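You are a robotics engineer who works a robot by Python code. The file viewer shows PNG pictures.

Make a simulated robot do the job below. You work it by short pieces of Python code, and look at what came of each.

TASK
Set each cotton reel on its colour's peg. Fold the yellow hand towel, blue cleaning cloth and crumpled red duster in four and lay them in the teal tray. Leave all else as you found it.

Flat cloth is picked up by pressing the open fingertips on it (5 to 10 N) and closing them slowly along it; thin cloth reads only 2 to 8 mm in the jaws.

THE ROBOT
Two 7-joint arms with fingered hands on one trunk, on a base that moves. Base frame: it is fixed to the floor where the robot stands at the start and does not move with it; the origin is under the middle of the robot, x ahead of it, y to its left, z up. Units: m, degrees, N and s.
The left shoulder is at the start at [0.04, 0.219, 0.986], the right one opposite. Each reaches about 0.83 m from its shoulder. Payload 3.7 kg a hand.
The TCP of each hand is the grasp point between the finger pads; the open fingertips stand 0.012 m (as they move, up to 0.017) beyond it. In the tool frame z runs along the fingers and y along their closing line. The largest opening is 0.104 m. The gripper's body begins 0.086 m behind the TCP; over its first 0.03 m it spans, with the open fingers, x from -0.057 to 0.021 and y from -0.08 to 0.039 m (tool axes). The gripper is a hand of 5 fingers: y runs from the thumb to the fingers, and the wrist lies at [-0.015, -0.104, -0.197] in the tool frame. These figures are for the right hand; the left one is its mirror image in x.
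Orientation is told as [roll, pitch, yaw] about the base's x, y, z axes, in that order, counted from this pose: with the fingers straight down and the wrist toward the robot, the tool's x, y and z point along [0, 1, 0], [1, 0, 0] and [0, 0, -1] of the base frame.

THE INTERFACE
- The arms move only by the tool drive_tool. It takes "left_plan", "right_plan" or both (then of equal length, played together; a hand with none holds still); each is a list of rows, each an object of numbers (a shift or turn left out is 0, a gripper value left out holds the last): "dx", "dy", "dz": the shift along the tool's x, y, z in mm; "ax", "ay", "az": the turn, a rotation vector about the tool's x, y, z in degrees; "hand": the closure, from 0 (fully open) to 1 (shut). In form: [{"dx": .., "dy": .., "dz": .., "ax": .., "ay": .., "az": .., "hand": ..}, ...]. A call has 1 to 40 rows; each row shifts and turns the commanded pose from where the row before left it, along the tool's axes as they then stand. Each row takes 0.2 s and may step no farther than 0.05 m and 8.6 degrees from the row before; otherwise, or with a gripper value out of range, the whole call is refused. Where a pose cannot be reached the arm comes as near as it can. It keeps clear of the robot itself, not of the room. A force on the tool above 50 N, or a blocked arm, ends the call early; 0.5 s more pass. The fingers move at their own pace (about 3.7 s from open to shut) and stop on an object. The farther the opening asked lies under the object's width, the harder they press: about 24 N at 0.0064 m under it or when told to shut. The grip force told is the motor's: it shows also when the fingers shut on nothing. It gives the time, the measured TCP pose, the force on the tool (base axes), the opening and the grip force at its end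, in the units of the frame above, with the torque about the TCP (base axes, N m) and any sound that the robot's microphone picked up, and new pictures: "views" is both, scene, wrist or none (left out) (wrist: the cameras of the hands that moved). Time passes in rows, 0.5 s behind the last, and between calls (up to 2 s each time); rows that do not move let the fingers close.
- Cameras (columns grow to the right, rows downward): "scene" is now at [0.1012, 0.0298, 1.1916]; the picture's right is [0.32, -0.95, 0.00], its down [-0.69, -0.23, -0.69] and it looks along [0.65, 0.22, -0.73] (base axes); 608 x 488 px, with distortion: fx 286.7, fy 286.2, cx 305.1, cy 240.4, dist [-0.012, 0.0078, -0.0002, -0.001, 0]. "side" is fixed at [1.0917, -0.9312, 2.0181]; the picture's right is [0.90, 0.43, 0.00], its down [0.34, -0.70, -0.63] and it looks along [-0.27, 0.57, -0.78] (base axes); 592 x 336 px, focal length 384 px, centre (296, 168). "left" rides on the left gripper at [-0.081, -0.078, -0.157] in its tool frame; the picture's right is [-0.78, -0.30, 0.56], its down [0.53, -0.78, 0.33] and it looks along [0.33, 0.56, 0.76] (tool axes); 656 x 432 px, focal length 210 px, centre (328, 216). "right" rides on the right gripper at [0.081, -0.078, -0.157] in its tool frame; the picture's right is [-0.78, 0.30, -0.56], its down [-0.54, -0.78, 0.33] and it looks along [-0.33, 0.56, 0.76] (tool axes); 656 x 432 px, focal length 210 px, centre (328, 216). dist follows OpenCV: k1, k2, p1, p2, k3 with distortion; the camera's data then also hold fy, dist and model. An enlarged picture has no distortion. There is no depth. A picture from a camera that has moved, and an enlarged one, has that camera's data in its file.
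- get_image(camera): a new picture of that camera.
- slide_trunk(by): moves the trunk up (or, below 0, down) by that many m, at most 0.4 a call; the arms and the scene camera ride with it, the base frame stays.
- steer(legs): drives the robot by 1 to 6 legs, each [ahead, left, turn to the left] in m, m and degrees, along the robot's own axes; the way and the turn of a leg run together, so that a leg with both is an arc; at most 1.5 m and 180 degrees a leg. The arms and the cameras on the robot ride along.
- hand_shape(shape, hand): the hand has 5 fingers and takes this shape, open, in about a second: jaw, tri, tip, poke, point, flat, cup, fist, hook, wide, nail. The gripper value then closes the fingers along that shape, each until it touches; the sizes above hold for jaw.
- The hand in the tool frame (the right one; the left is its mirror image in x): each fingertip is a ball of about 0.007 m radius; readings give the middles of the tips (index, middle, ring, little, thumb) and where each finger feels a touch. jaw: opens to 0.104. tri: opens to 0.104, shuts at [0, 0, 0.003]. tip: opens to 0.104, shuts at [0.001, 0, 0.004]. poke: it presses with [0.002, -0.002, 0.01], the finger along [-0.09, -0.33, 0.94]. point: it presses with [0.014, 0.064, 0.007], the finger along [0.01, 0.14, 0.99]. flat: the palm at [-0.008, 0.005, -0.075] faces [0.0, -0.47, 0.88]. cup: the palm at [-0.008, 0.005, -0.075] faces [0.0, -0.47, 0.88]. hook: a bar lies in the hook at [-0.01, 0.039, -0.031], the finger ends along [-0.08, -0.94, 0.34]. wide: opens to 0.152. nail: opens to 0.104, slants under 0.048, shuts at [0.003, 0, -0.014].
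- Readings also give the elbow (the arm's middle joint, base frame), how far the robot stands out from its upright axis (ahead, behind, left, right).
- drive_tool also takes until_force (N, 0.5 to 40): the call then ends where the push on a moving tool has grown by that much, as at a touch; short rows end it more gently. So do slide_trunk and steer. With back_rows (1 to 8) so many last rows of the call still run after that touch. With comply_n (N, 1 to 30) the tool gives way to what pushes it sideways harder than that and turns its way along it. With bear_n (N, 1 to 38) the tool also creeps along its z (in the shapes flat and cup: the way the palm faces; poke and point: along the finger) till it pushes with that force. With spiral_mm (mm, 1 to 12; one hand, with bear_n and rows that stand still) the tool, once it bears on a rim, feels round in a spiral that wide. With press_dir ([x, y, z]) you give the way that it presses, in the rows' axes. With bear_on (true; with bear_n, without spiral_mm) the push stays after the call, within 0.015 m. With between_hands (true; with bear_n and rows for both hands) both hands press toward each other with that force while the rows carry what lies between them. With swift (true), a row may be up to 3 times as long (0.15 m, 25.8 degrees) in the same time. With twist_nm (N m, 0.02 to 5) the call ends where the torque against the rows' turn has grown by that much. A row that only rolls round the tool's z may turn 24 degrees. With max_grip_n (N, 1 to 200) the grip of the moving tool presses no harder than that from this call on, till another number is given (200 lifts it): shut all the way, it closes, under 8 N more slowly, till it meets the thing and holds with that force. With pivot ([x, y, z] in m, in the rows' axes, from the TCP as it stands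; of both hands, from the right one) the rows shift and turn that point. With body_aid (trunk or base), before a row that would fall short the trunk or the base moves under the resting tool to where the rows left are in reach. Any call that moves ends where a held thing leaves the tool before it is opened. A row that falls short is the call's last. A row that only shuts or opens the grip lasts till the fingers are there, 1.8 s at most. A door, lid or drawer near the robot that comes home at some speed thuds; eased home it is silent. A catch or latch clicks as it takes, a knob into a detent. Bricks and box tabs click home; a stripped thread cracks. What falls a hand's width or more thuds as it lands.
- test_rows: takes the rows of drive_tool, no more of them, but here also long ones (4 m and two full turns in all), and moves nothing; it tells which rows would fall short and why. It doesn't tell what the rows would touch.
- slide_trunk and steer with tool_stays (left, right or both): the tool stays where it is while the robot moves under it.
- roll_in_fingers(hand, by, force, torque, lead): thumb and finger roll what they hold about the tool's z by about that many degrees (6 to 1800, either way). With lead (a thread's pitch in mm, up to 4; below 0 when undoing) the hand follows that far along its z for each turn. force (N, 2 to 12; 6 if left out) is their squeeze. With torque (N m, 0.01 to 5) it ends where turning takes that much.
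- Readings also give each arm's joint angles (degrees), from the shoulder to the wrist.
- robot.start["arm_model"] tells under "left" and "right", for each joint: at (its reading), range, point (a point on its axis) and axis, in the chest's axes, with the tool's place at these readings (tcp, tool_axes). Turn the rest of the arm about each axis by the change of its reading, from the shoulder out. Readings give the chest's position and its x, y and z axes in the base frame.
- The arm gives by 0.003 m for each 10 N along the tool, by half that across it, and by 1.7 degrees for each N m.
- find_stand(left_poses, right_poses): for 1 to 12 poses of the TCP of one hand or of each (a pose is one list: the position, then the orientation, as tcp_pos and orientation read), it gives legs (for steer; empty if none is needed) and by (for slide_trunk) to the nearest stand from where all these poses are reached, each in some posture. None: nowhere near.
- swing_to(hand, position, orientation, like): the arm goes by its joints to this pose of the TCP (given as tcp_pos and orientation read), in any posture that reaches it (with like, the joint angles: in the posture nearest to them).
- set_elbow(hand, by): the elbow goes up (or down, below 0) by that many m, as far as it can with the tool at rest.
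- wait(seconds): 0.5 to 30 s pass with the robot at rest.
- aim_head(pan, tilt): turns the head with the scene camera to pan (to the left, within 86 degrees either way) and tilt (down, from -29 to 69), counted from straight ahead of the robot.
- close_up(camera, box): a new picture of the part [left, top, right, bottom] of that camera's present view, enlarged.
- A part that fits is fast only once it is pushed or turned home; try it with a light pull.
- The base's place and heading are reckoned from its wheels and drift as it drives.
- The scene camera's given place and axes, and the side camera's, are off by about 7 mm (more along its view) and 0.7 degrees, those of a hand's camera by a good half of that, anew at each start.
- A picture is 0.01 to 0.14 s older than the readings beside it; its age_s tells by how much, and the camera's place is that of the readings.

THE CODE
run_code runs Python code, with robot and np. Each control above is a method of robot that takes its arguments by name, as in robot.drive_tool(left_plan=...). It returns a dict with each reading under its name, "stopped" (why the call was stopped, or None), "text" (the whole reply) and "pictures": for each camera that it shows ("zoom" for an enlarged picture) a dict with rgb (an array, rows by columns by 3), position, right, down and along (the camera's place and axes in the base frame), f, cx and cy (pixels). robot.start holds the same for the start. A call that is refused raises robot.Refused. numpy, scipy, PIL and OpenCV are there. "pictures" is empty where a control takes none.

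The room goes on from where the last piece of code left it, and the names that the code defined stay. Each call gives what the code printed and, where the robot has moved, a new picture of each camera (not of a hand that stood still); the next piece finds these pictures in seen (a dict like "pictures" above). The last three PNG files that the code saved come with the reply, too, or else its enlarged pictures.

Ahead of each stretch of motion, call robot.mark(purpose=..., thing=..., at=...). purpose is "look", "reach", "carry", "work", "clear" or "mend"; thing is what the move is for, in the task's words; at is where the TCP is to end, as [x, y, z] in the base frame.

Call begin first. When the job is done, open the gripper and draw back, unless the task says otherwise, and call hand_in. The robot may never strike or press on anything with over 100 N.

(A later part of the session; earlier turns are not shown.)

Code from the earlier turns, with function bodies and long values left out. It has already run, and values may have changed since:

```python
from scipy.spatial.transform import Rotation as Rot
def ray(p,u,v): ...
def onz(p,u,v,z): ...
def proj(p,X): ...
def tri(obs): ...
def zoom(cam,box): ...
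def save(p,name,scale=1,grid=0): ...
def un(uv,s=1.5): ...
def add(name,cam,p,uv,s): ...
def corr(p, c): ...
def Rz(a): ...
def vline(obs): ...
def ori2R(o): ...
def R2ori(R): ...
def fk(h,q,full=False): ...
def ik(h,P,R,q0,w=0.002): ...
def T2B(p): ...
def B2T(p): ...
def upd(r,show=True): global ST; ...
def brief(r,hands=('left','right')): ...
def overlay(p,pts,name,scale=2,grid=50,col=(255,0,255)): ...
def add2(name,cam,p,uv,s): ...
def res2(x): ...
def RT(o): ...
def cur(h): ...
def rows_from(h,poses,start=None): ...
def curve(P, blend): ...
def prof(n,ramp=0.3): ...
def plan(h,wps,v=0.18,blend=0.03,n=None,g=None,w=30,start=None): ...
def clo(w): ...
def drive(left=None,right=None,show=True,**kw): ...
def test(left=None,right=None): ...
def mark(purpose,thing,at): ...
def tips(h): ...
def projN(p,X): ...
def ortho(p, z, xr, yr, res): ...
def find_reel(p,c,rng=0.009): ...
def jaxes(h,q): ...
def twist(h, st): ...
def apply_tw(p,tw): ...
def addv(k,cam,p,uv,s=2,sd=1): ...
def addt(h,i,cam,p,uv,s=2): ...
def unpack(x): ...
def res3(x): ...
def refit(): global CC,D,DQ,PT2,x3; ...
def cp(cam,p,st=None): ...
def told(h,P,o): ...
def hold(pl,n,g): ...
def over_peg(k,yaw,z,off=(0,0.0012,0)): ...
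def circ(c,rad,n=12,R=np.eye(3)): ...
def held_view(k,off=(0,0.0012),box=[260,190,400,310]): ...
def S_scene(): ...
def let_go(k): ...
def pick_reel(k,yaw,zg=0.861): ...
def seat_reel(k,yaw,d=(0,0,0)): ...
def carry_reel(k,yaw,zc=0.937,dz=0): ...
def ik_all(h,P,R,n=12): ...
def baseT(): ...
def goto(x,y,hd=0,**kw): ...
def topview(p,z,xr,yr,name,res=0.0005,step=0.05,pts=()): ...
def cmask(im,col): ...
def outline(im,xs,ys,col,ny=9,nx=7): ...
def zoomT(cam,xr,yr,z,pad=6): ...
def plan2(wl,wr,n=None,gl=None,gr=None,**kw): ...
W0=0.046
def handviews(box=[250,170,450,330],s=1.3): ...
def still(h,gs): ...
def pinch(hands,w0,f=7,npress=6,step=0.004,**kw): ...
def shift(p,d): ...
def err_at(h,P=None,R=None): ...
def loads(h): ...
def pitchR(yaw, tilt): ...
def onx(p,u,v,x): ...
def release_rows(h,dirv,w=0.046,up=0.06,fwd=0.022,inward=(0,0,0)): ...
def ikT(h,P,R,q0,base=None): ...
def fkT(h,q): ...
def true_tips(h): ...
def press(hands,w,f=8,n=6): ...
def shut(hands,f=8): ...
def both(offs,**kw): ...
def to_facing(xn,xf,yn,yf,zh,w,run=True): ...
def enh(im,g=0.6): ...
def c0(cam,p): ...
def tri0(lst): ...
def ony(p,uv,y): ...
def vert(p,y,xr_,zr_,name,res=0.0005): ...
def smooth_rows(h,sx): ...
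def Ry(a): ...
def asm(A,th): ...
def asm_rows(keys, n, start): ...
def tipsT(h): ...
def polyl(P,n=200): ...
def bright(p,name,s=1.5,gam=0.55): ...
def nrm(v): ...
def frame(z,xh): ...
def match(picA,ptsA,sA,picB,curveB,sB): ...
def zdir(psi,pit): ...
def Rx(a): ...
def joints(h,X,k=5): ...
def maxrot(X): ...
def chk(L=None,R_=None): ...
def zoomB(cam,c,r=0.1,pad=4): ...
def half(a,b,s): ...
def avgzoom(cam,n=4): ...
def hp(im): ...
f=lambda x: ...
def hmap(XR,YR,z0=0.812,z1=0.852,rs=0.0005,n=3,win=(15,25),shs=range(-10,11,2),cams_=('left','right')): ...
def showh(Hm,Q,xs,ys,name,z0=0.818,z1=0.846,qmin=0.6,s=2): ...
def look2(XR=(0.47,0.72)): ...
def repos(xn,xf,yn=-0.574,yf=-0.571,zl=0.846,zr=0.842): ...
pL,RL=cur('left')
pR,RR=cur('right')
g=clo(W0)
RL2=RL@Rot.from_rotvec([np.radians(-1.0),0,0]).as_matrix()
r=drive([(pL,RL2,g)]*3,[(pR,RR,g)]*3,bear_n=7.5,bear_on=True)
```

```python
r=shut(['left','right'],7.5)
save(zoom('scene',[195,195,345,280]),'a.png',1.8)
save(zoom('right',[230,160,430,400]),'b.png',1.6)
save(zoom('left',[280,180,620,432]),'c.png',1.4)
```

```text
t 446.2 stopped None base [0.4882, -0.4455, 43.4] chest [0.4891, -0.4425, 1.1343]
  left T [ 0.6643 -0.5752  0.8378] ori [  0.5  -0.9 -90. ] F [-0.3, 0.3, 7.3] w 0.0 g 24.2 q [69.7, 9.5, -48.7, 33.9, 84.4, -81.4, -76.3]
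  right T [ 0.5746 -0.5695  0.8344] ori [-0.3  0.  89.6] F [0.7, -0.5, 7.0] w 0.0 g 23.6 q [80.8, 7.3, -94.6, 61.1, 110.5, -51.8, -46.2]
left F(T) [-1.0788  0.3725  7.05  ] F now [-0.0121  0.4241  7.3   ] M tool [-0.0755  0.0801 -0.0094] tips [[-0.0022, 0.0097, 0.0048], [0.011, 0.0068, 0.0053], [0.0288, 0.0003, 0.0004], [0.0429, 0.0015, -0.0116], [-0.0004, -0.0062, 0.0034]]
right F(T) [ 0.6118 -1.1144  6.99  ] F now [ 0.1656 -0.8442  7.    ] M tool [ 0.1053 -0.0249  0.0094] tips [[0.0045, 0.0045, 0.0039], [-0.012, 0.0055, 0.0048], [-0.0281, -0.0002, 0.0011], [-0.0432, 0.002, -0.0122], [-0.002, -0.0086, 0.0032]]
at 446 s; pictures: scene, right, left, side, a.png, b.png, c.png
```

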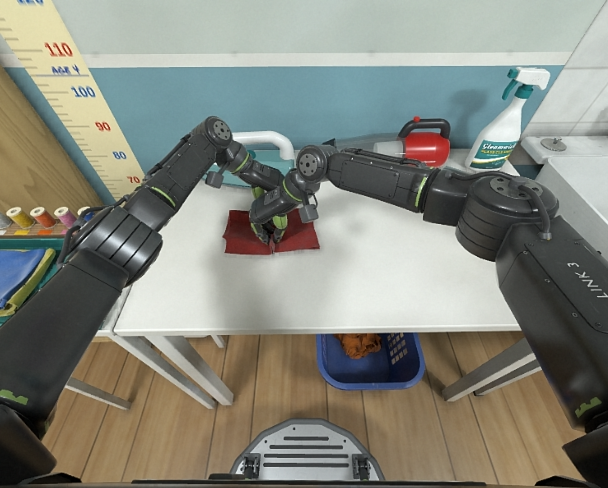

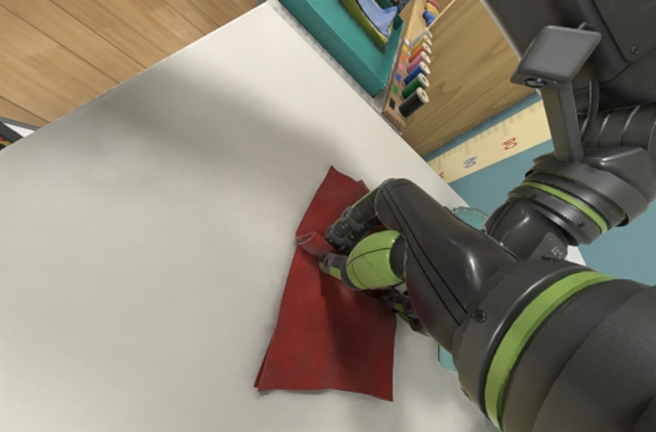

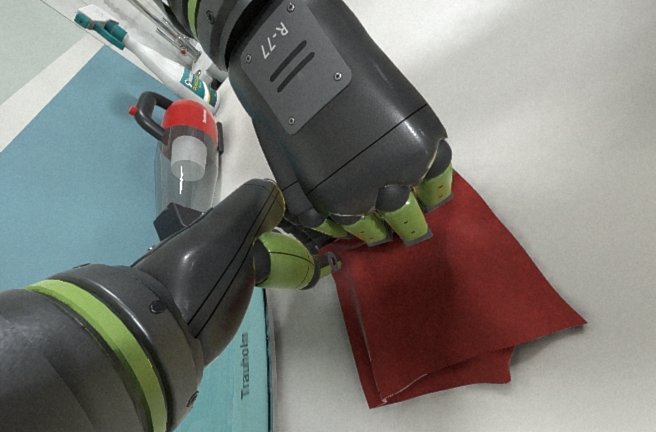

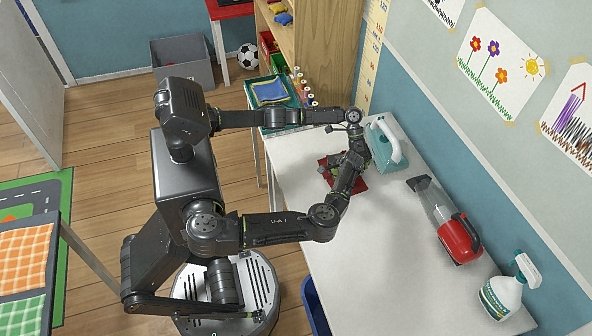

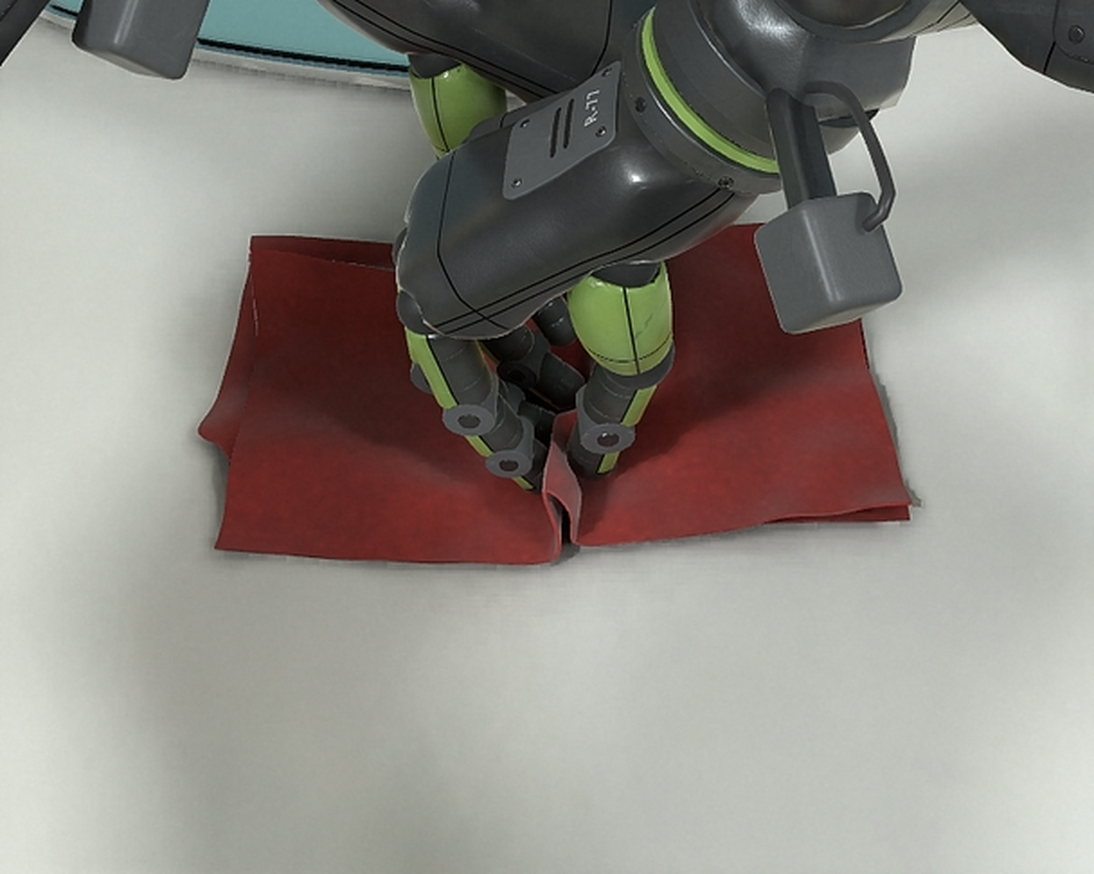

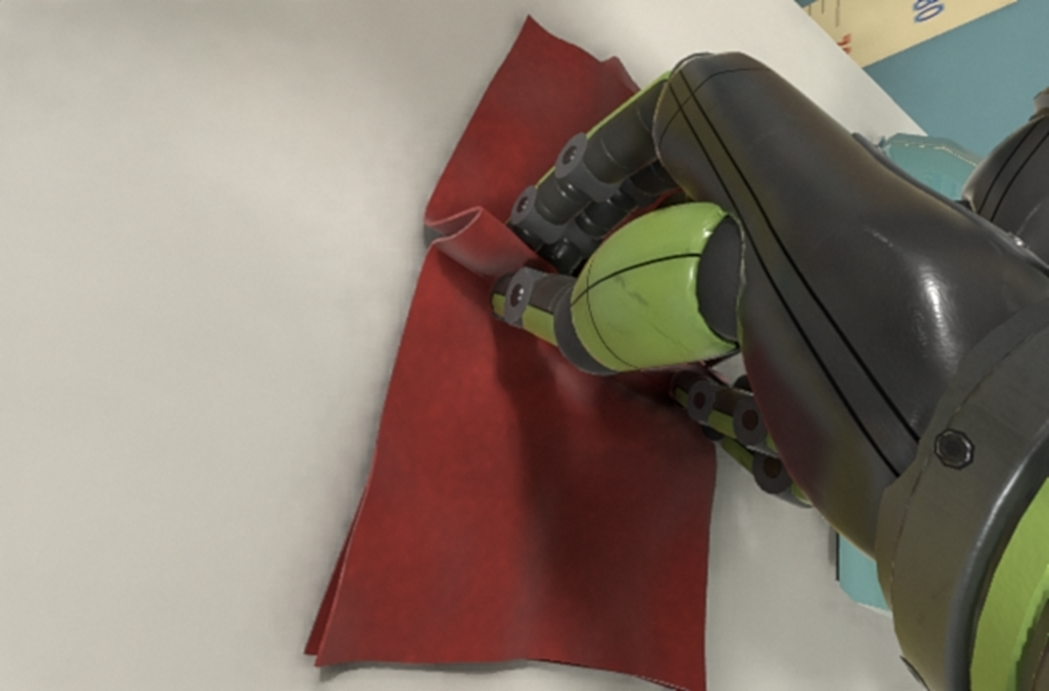

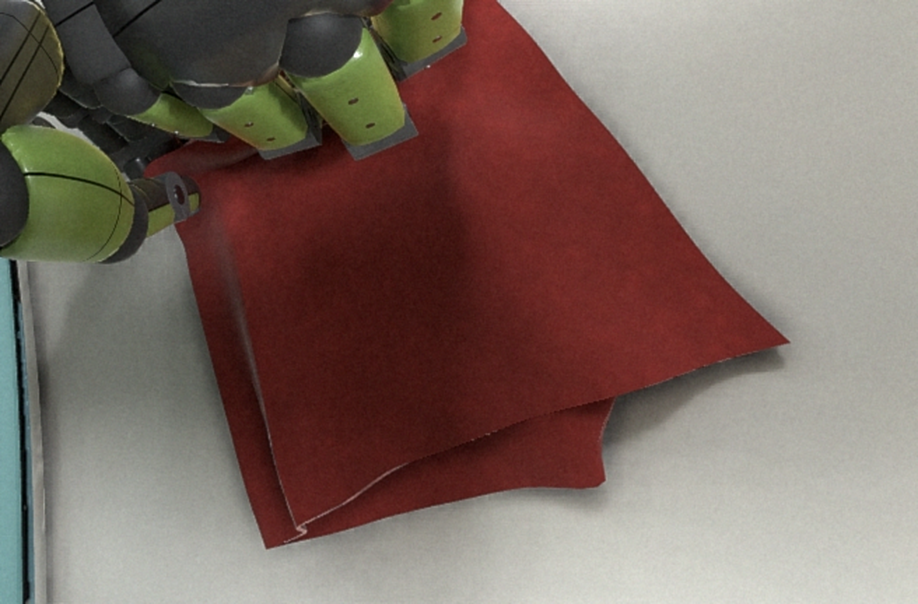

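```python
L,R_=both([(-0.004,0,0.045)],oL=-90,oR=90,v=0.08)
if chk(L,R_):
    mark('work','crumpled red duster',R_[-1][0])
    r=drive(L,R_)
    bright(zoom('scene',[215,195,325,270]),'a.png',1.8,0.7)
    bright(zoom('right',[220,160,420,400]),'b.png',1.6,0.7)
    bright(zoom('left',[280,160,620,420]),'c.png',1.4,0.7)
```

```text
4 [np.float64(0.3), np.float64(0.2)] ['every row is in reach']
t 447.5 stopped None base [0.4882, -0.4455, 43.4] chest [0.4905, -0.441, 1.1342]
  left T [ 0.6604 -0.5738  0.8783] ori [ -0.2   0.1 -90. ] F [-0.7, -0.2, -0.1] w 0.0 g 24.5 q [71.6, 11.6, -48.2, 40.5, 83.9, -85.6, -69.8]
  right T [ 0.5697 -0.5701  0.8753] ori [ 0.   0.1 90.2] F [0.2, 0.1, 0.2] w 0.0 g 24.3 q [84.6, 9.0, -92.7, 65.4, 110.4, -54.9, -42.3]
at 448 s; pictures: scene, right, left, side, a.png, b.png, c.png
```

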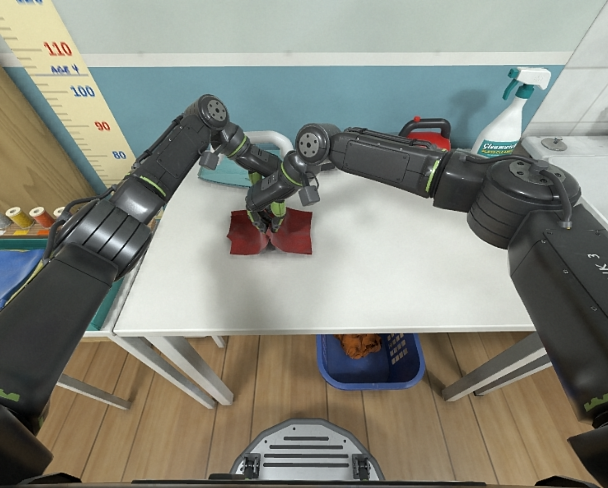

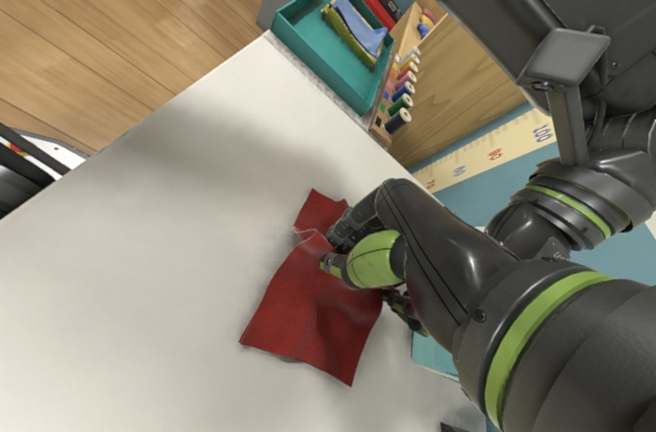

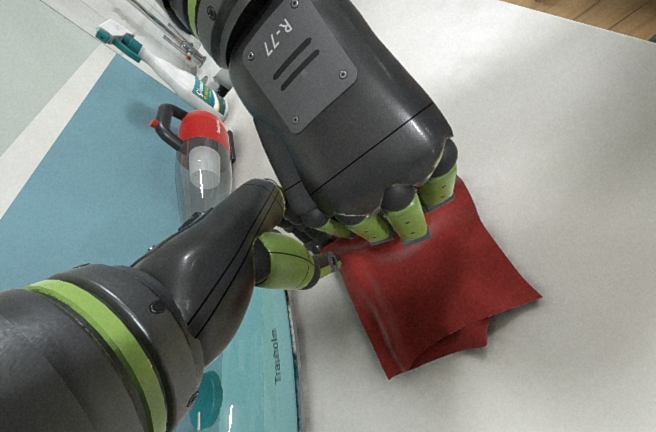

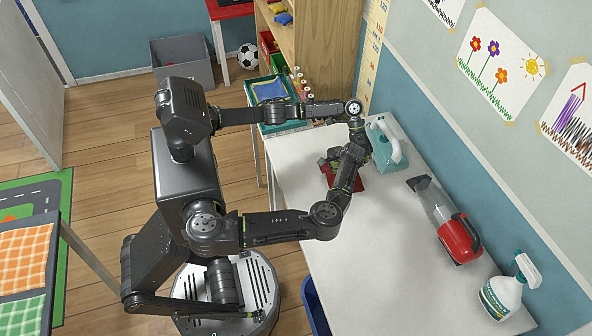

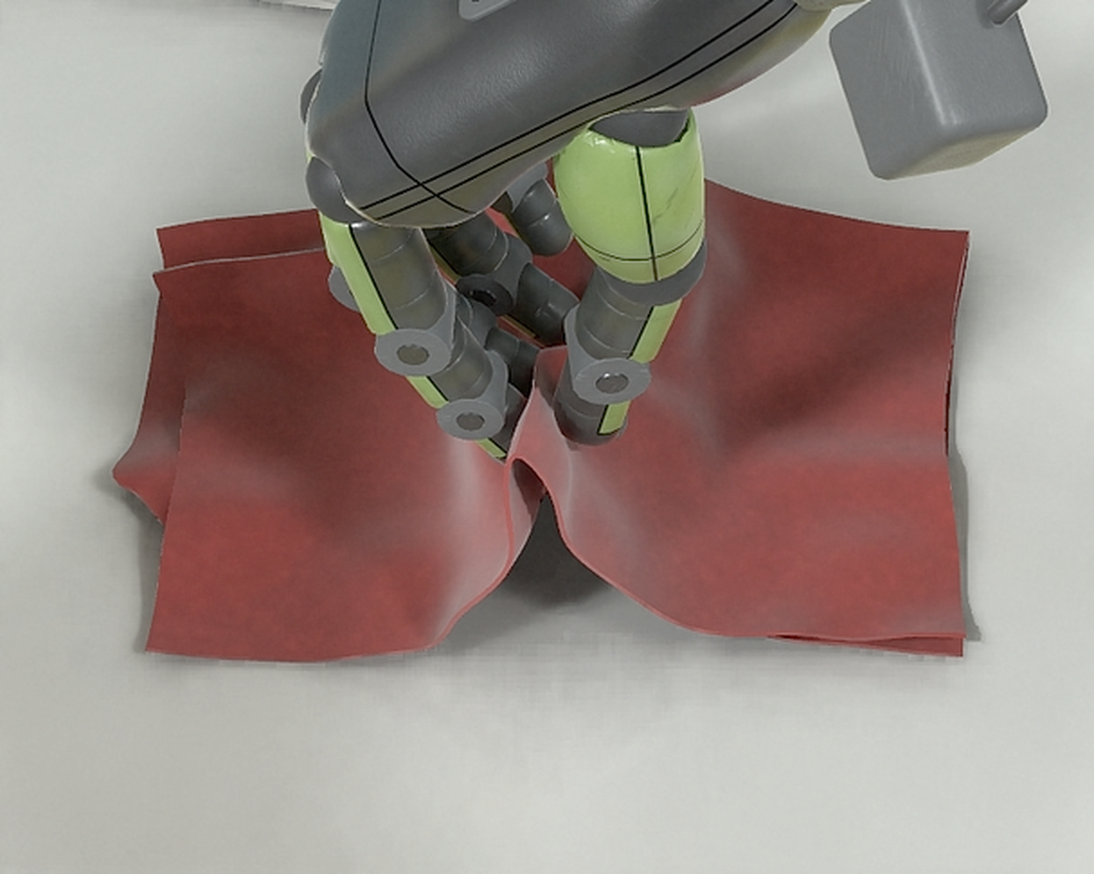

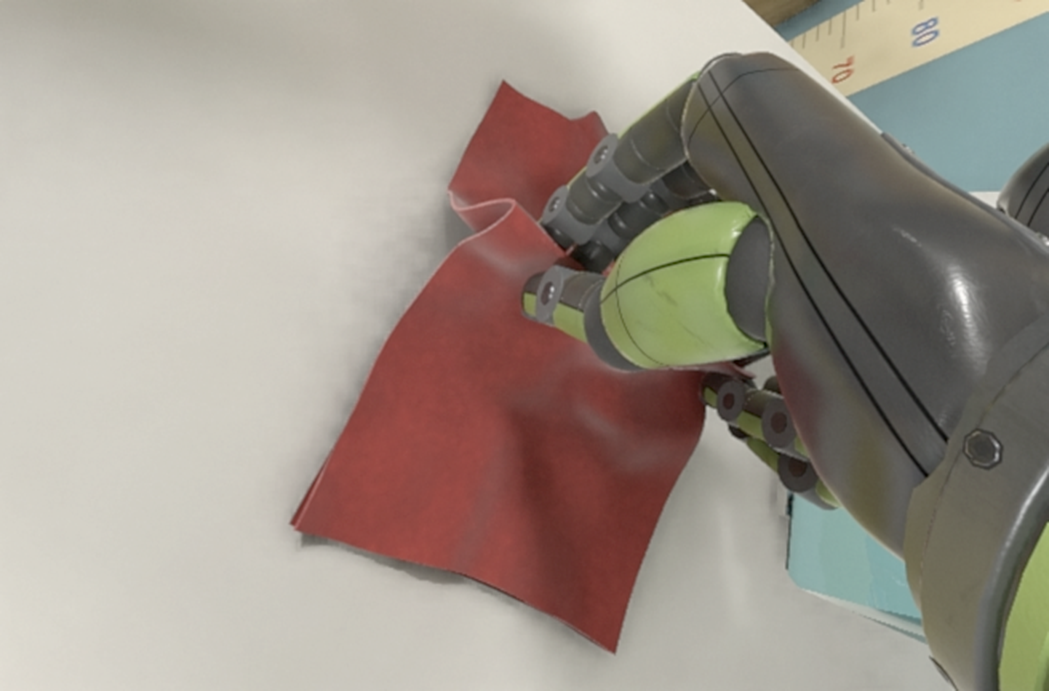

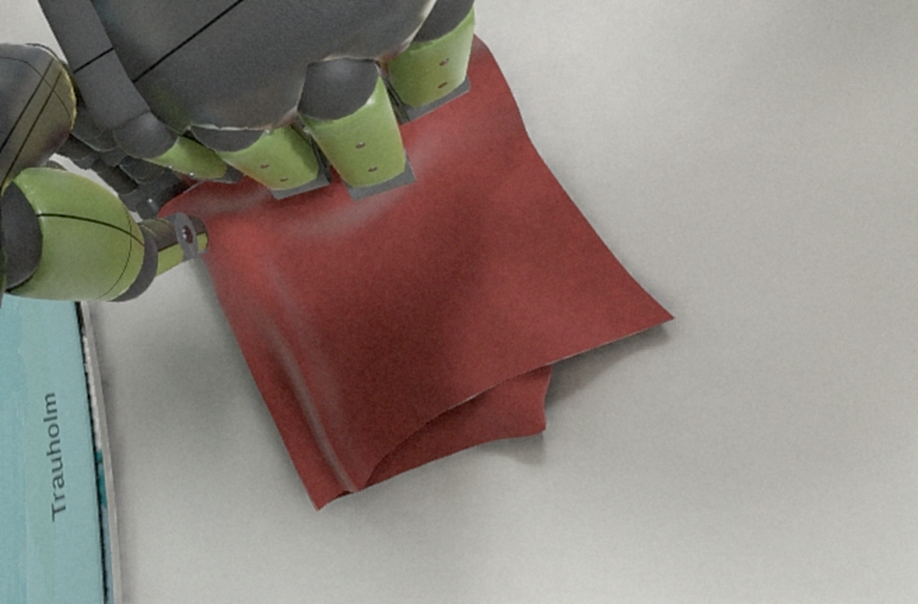

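```python
L,R_=both([(-0.004,0,0.069),(-0.076,0,0.144)],oL=-90,oR=90,v=0.12,blend=0.05)
if chk(L,R_):
    mark('work','crumpled red duster',R_[-1][0])
    r=drive(L,R_)
    bright(zoomB('scene',[0.53,-0.572,0.93],[0.07,0.07,0.09]),'a.png',1.6,0.7)
    bright(zoom('right',[220,160,420,400]),'b.png',1.6,0.7)
    bright(zoom('left',[280,160,620,420]),'c.png',1.4,0.7)
```

```text
10 [np.float64(0.1), np.float64(0.1)] ['every row is in reach']
t 450.8 stopped None base [0.4882, -0.4455, 43.4] chest [0.4898, -0.4412, 1.1321]
  left T [ 0.5855 -0.5752  1.0224] ori [ -0.1   0.4 -90.2] F [-0.6, -0.4, -0.1] w 0.0 g 24.1 q [76.1, 21.4, -44.3, 72.1, 90.0, -97.4, -43.2]
  right T [ 0.494  -0.5694  1.0197] ori [ 0.  -0.3 89.8] F [0.6, 0.1, -0.1] w 0.0 g 24.4 q [100.9, 16.2, -89.0, 87.2, 113.0, -59.2, -21.4]
at 452 s; pictures: scene, right, left, side, a.png, b.png, c.png
```

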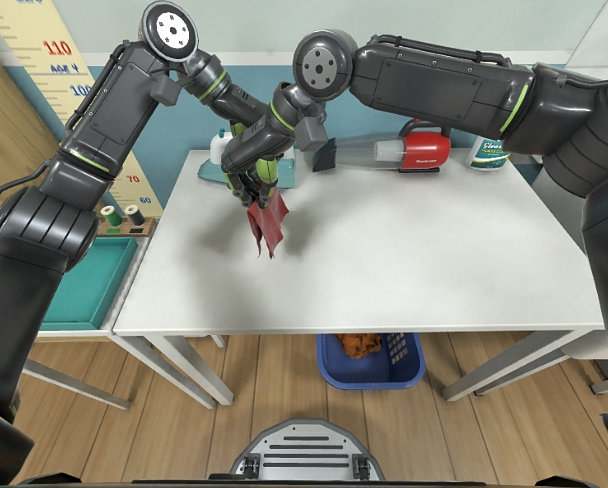

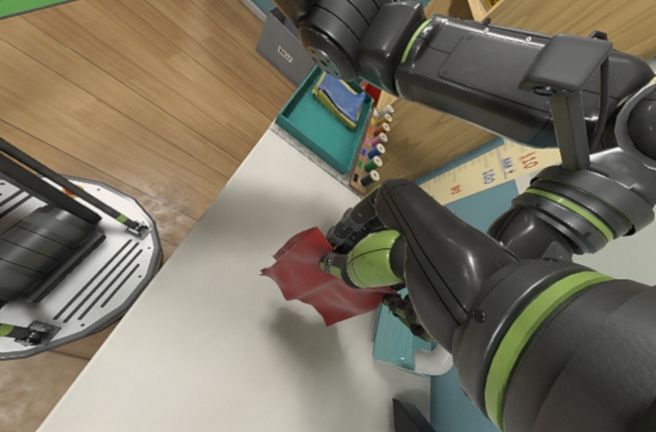

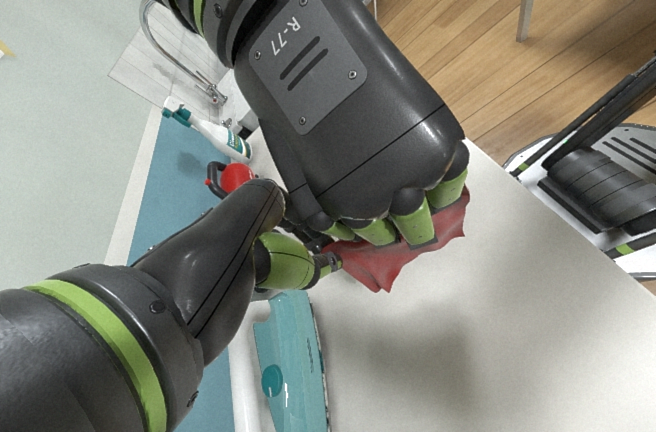

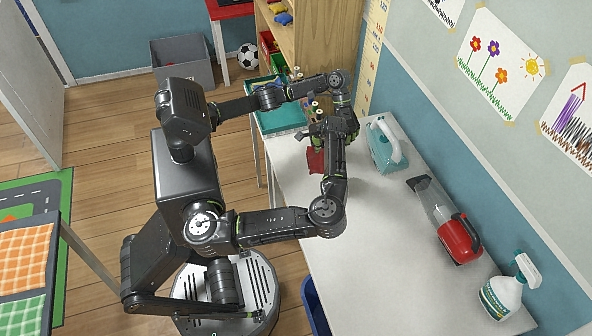

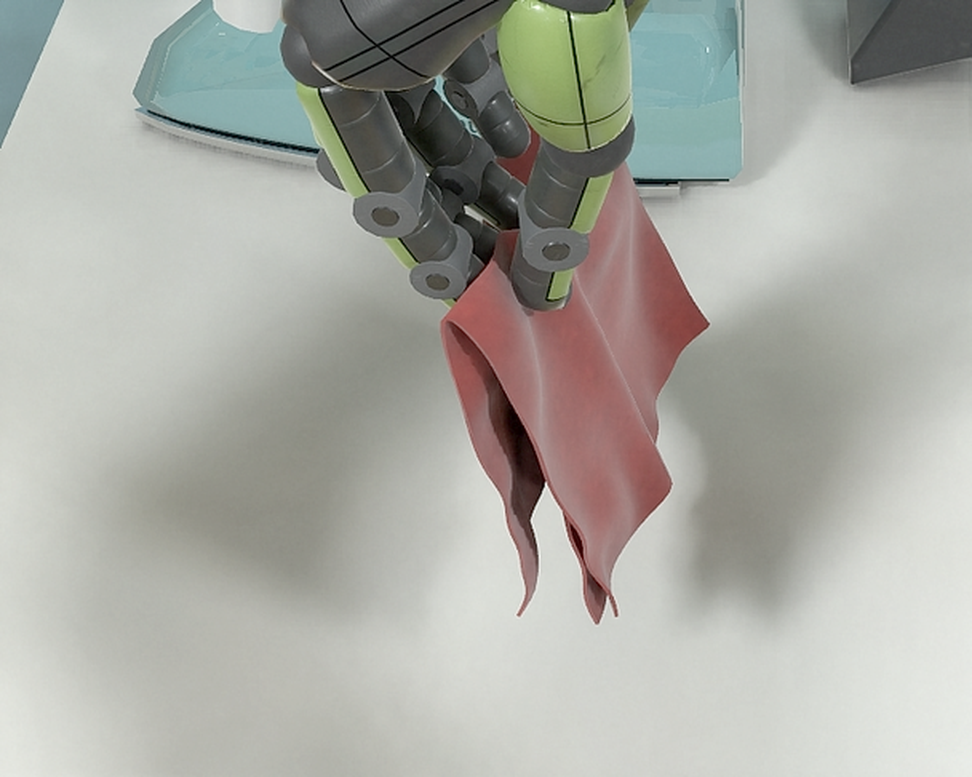

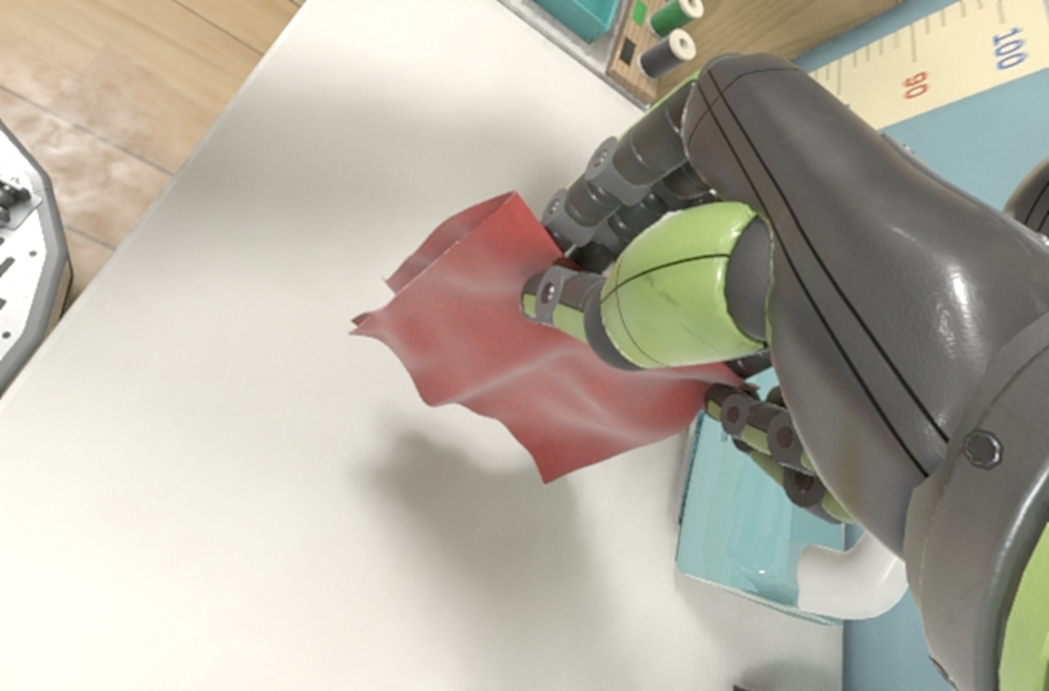

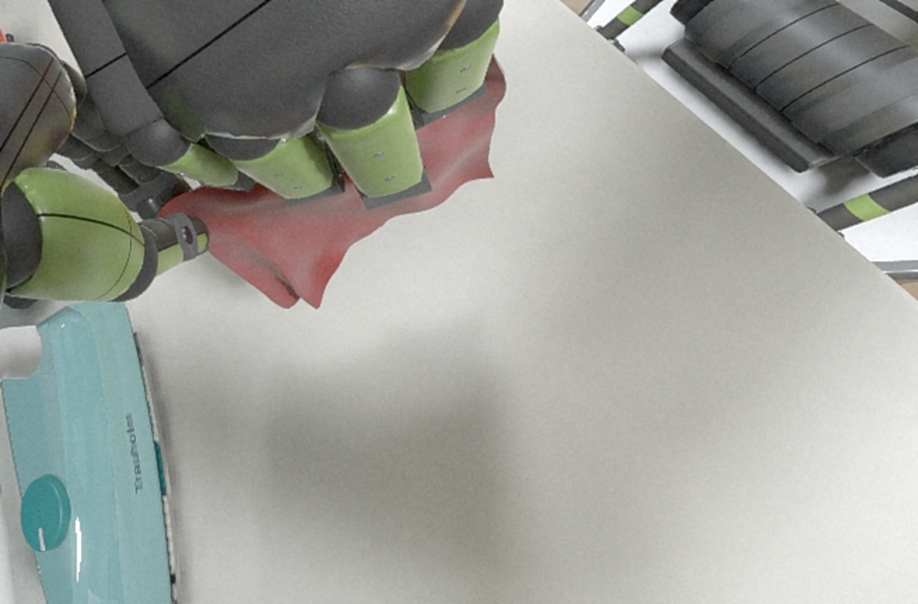

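```python
bright(zoomB('side',[0.53,-0.572,0.95],[0.09,0.07,0.09]),'c.png',1.6,0.7)
mark('carry','crumpled red duster',[0.423,-0.134,0.85])
r=goto(0.003,-0.40)
print(baseT(),cur('left')[0],cur('right')[0])
bright(zoomB('scene',[0.48,-0.31,0.93],[0.07,0.07,0.09]),'a.png',1.6,0.7)
```

```text
t 454.2 stopped None base [0.2818, -0.2889, 43.6] chest [0.2806, -0.2851, 1.132]
  left T [ 0.5404 -0.3171  1.0223] ori [ -0.1   0.3 -90.1] F [-0.8, -0.8, 0.0] w 0.0 g 24.0 q [76.1, 21.5, -44.3, 72.2, 90.0, -97.3, -43.2]
  right T [ 0.4489 -0.3119  1.0199] ori [ 0.  -0.2 89.9] F [0.5, 0.5, 0.4] w 0.0 g 24.1 q [100.9, 16.2, -89.0, 87.3, 112.9, -59.2, -21.3]
(np.float64(0.00648437546054093), np.float64(-0.4035249718107749), np.float64(0.23339760451869296))
(np.float64(0.00648437546054093), np.float64(-0.4035249718107749), np.float64(0.23339760451869296)) [ 0.5404 -0.3171  1.0223] [ 0.4489 -0.3119  1.0199]
at 454 s; pictures: scene, right, left, side, c.png, a.png
```

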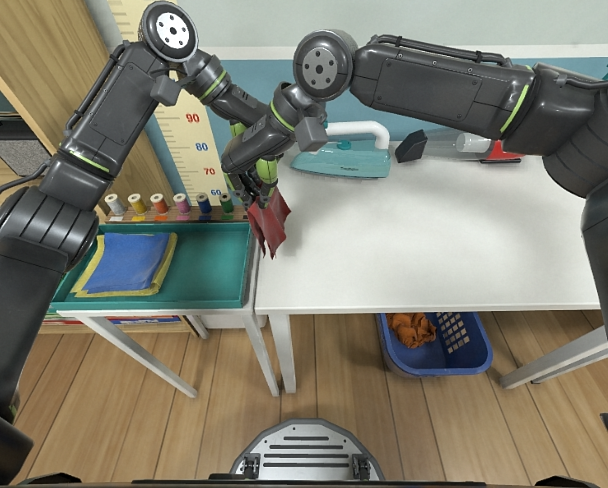

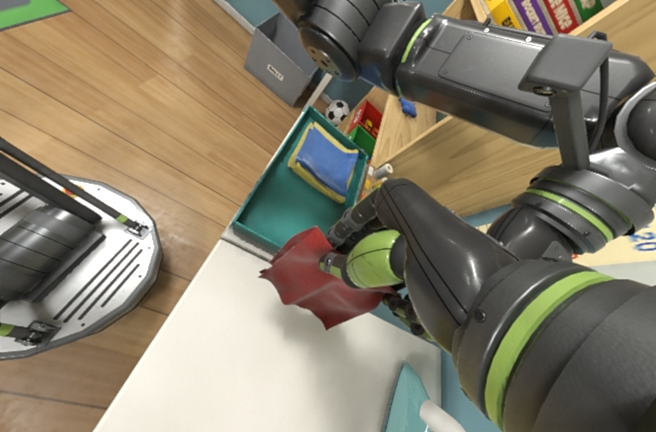

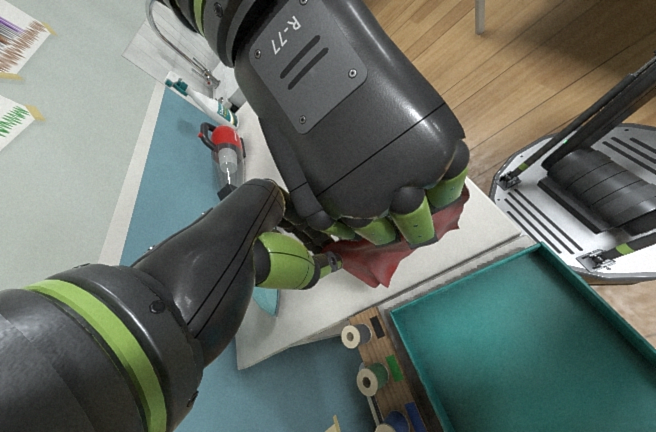

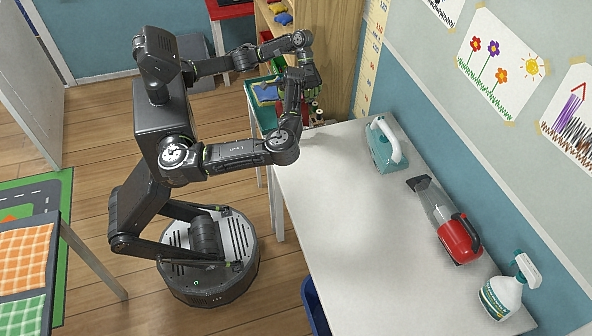

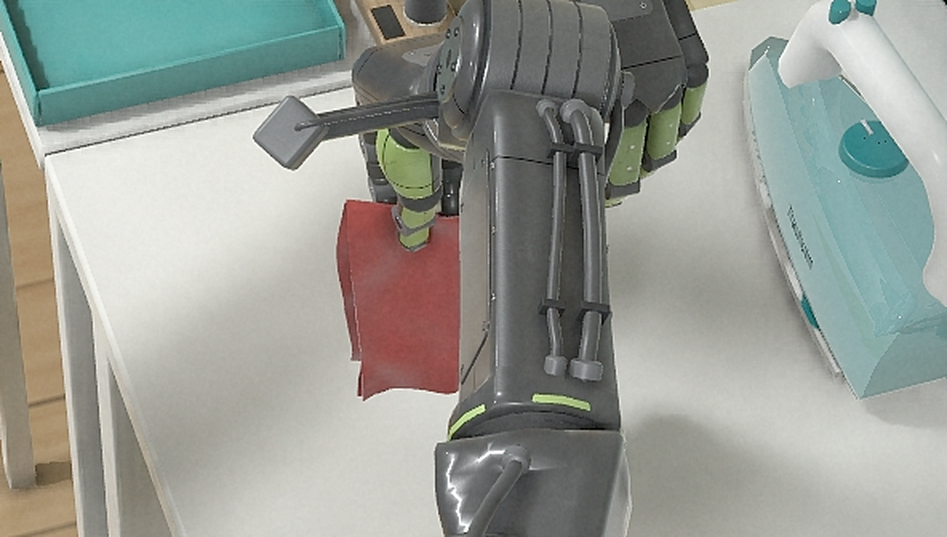

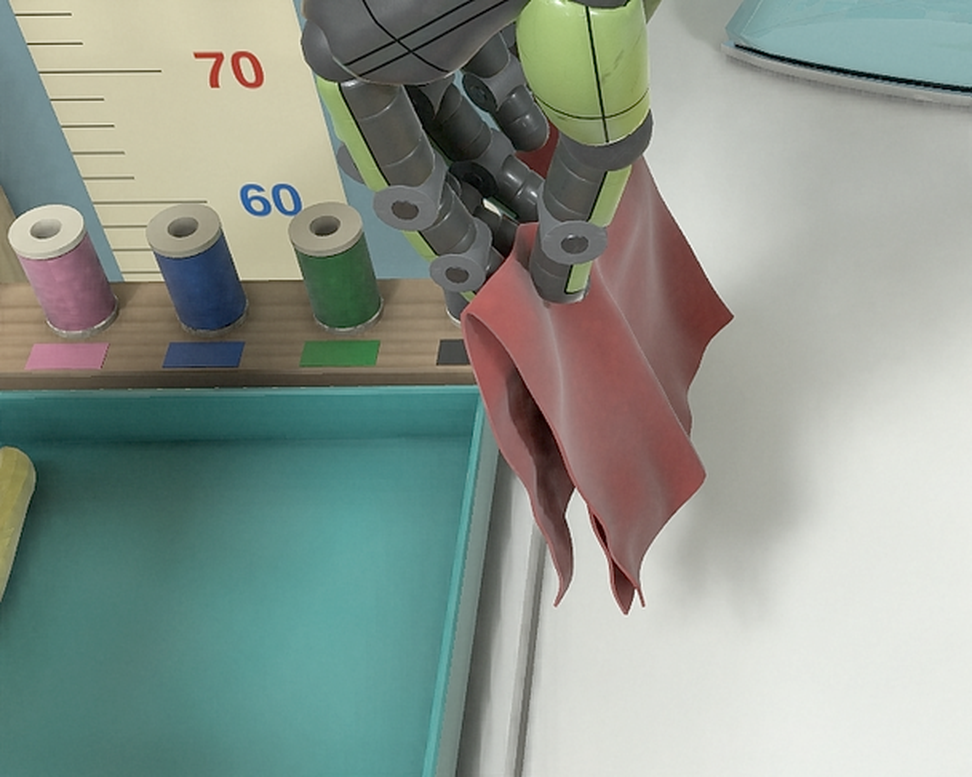

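```python
XT=(0.33,0.66);YT=(-0.36,0.10)
topview(zoomT('scene',XT,YT,0.849),0.849,XT,YT,'a.png')
topview(cp('left',seen['left']),0.849,XT,YT,'b.png')
topview(cp('right',seen['right']),0.849,XT,YT,'c.png')
for h in ('left','right'): print(h,cur(h)[0]+err_at(h)[0])
```

```text
left [ 0.5416 -0.3139  1.0177]
right [ 0.4497 -0.316   1.0183]
at 456 s; pictures: a.png, b.png, c.png
```

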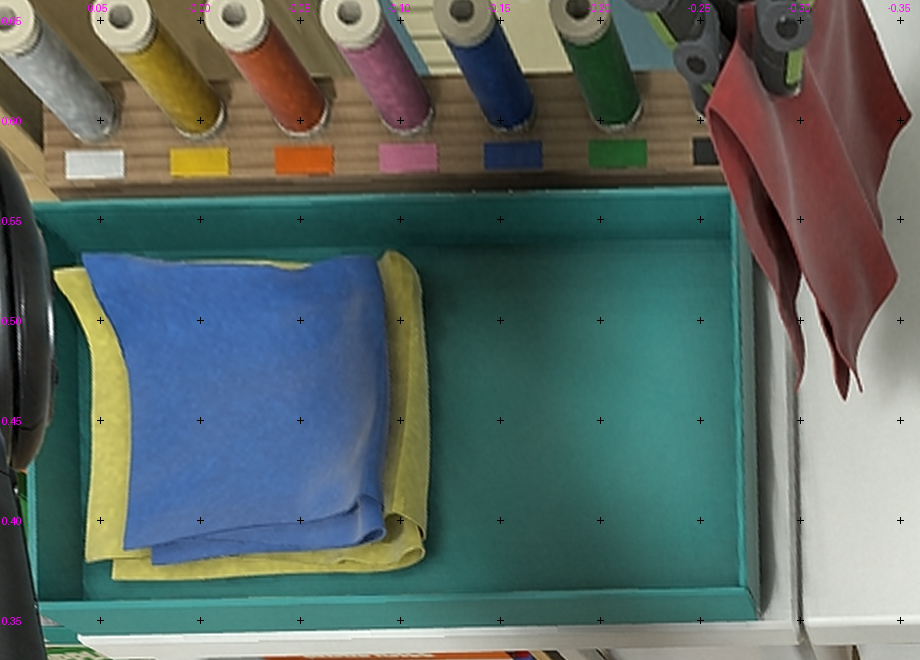

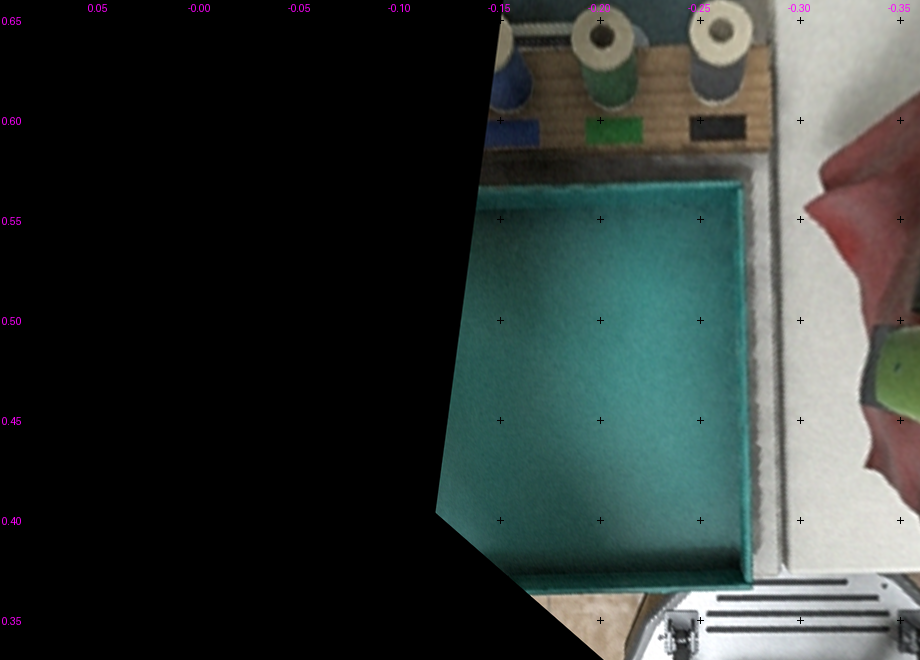

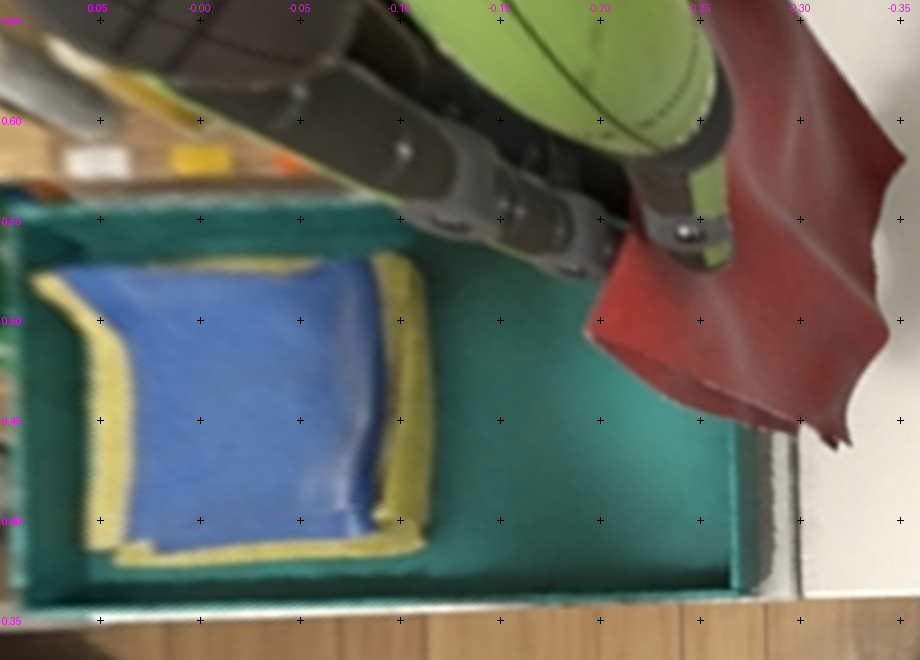

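```python
s1=zoomB('scene',[0.48,-0.31,0.93],[0.07,0.07,0.09]);s2=cp('right',zoom('right',[240,200,400,340]));s3=cp('left',zoom('left',[320,170,490,300]))
bright(s1,'a.png',1.6,0.7);bright(s2,'b.png',1.6,0.7);bright(s3,'c.png',1.6,0.7)
```

```text
at 456 s; pictures: a.png, b.png, c.png
```

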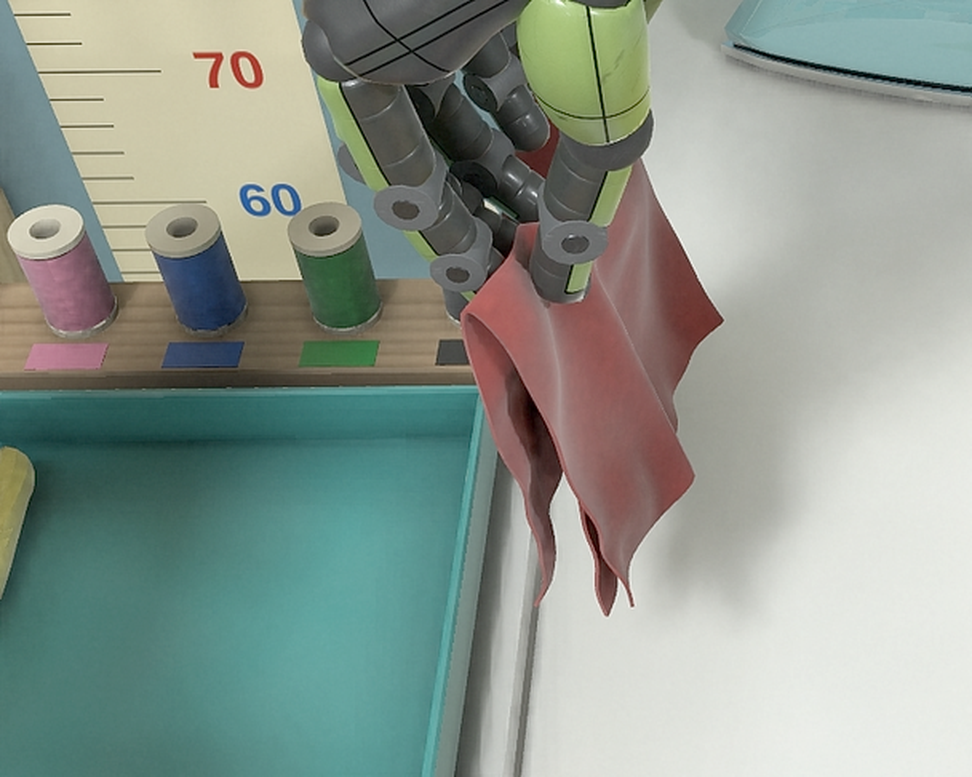

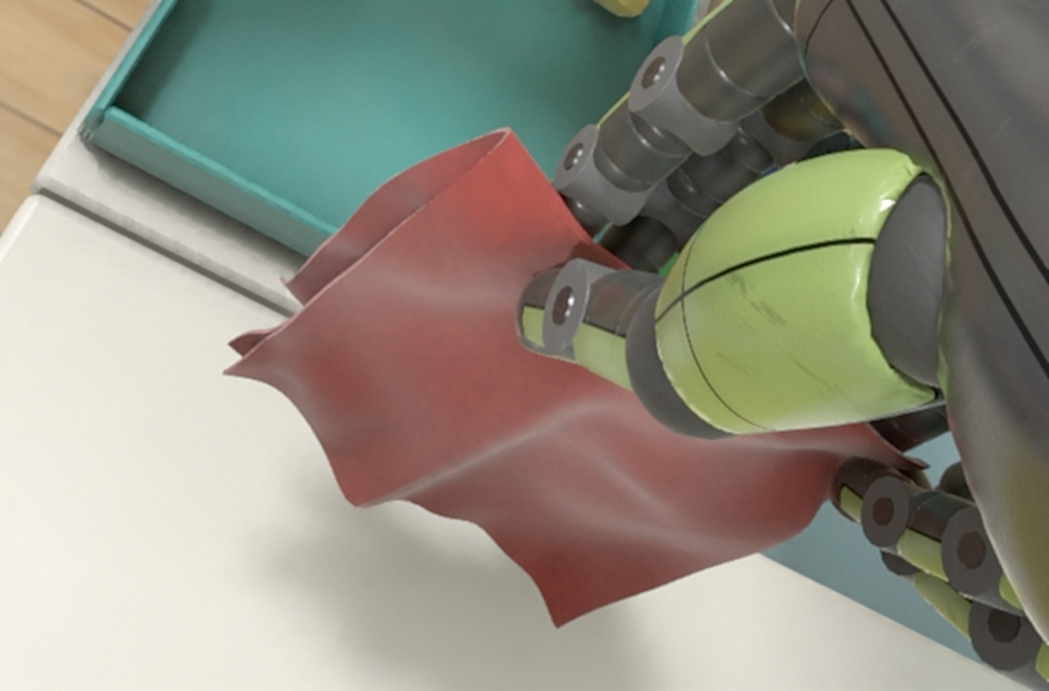

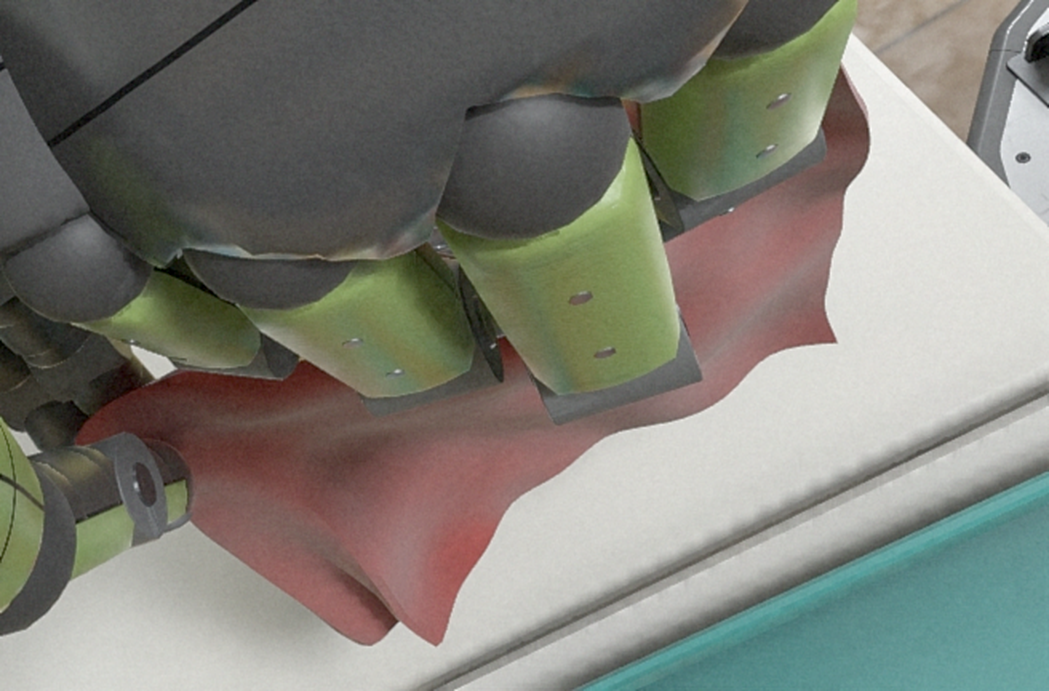

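```python
def T3(*obs):
    X,e=tri([(p,*un(uv,1.6)) for p,uv in obs]);return np.round(B2T(X),4),np.round(e,4)
print('right outer near',T3((s1,(632,606)),(s2,(224,373))))
print('right inner near',T3((s1,(608,615)),(s2,(229,344))))
print('left outer near',T3((s1,(537,606)),(s2,(282,279))),T3((s1,(537,606)),(s3,(836,342))))
print('right far',T3((s1,(722,320)),(s2,(558,627))))
print('right mid',T3((s1,(694,476)),(s2,(356,505))))
print('top near',T3((s1,(465,316)),(s2,(508,129))))
```

```text
right outer near (array([ 0.4254, -0.3366,  0.9028]), array([0.0014, 0.0014]))
right inner near (array([ 0.4234, -0.3292,  0.9009]), array([0.0015, 0.0015]))
left outer near (array([ 0.4285, -0.3067,  0.8986]), array([0.0016, 0.0016])) (array([ 0.4307, -0.3088,  0.8956]), array([0.0014, 0.0014]))
right far (array([ 0.5381, -0.3594,  0.913 ]), array([0.0014, 0.0014]))
right mid (array([ 0.4696, -0.3533,  0.9118]), array([0.0016, 0.0016]))
top near (array([ 0.4221, -0.3061,  1.0294]), array([0.0017, 0.0017]))
at 456 s; pictures: none, as the robot has not moved
```

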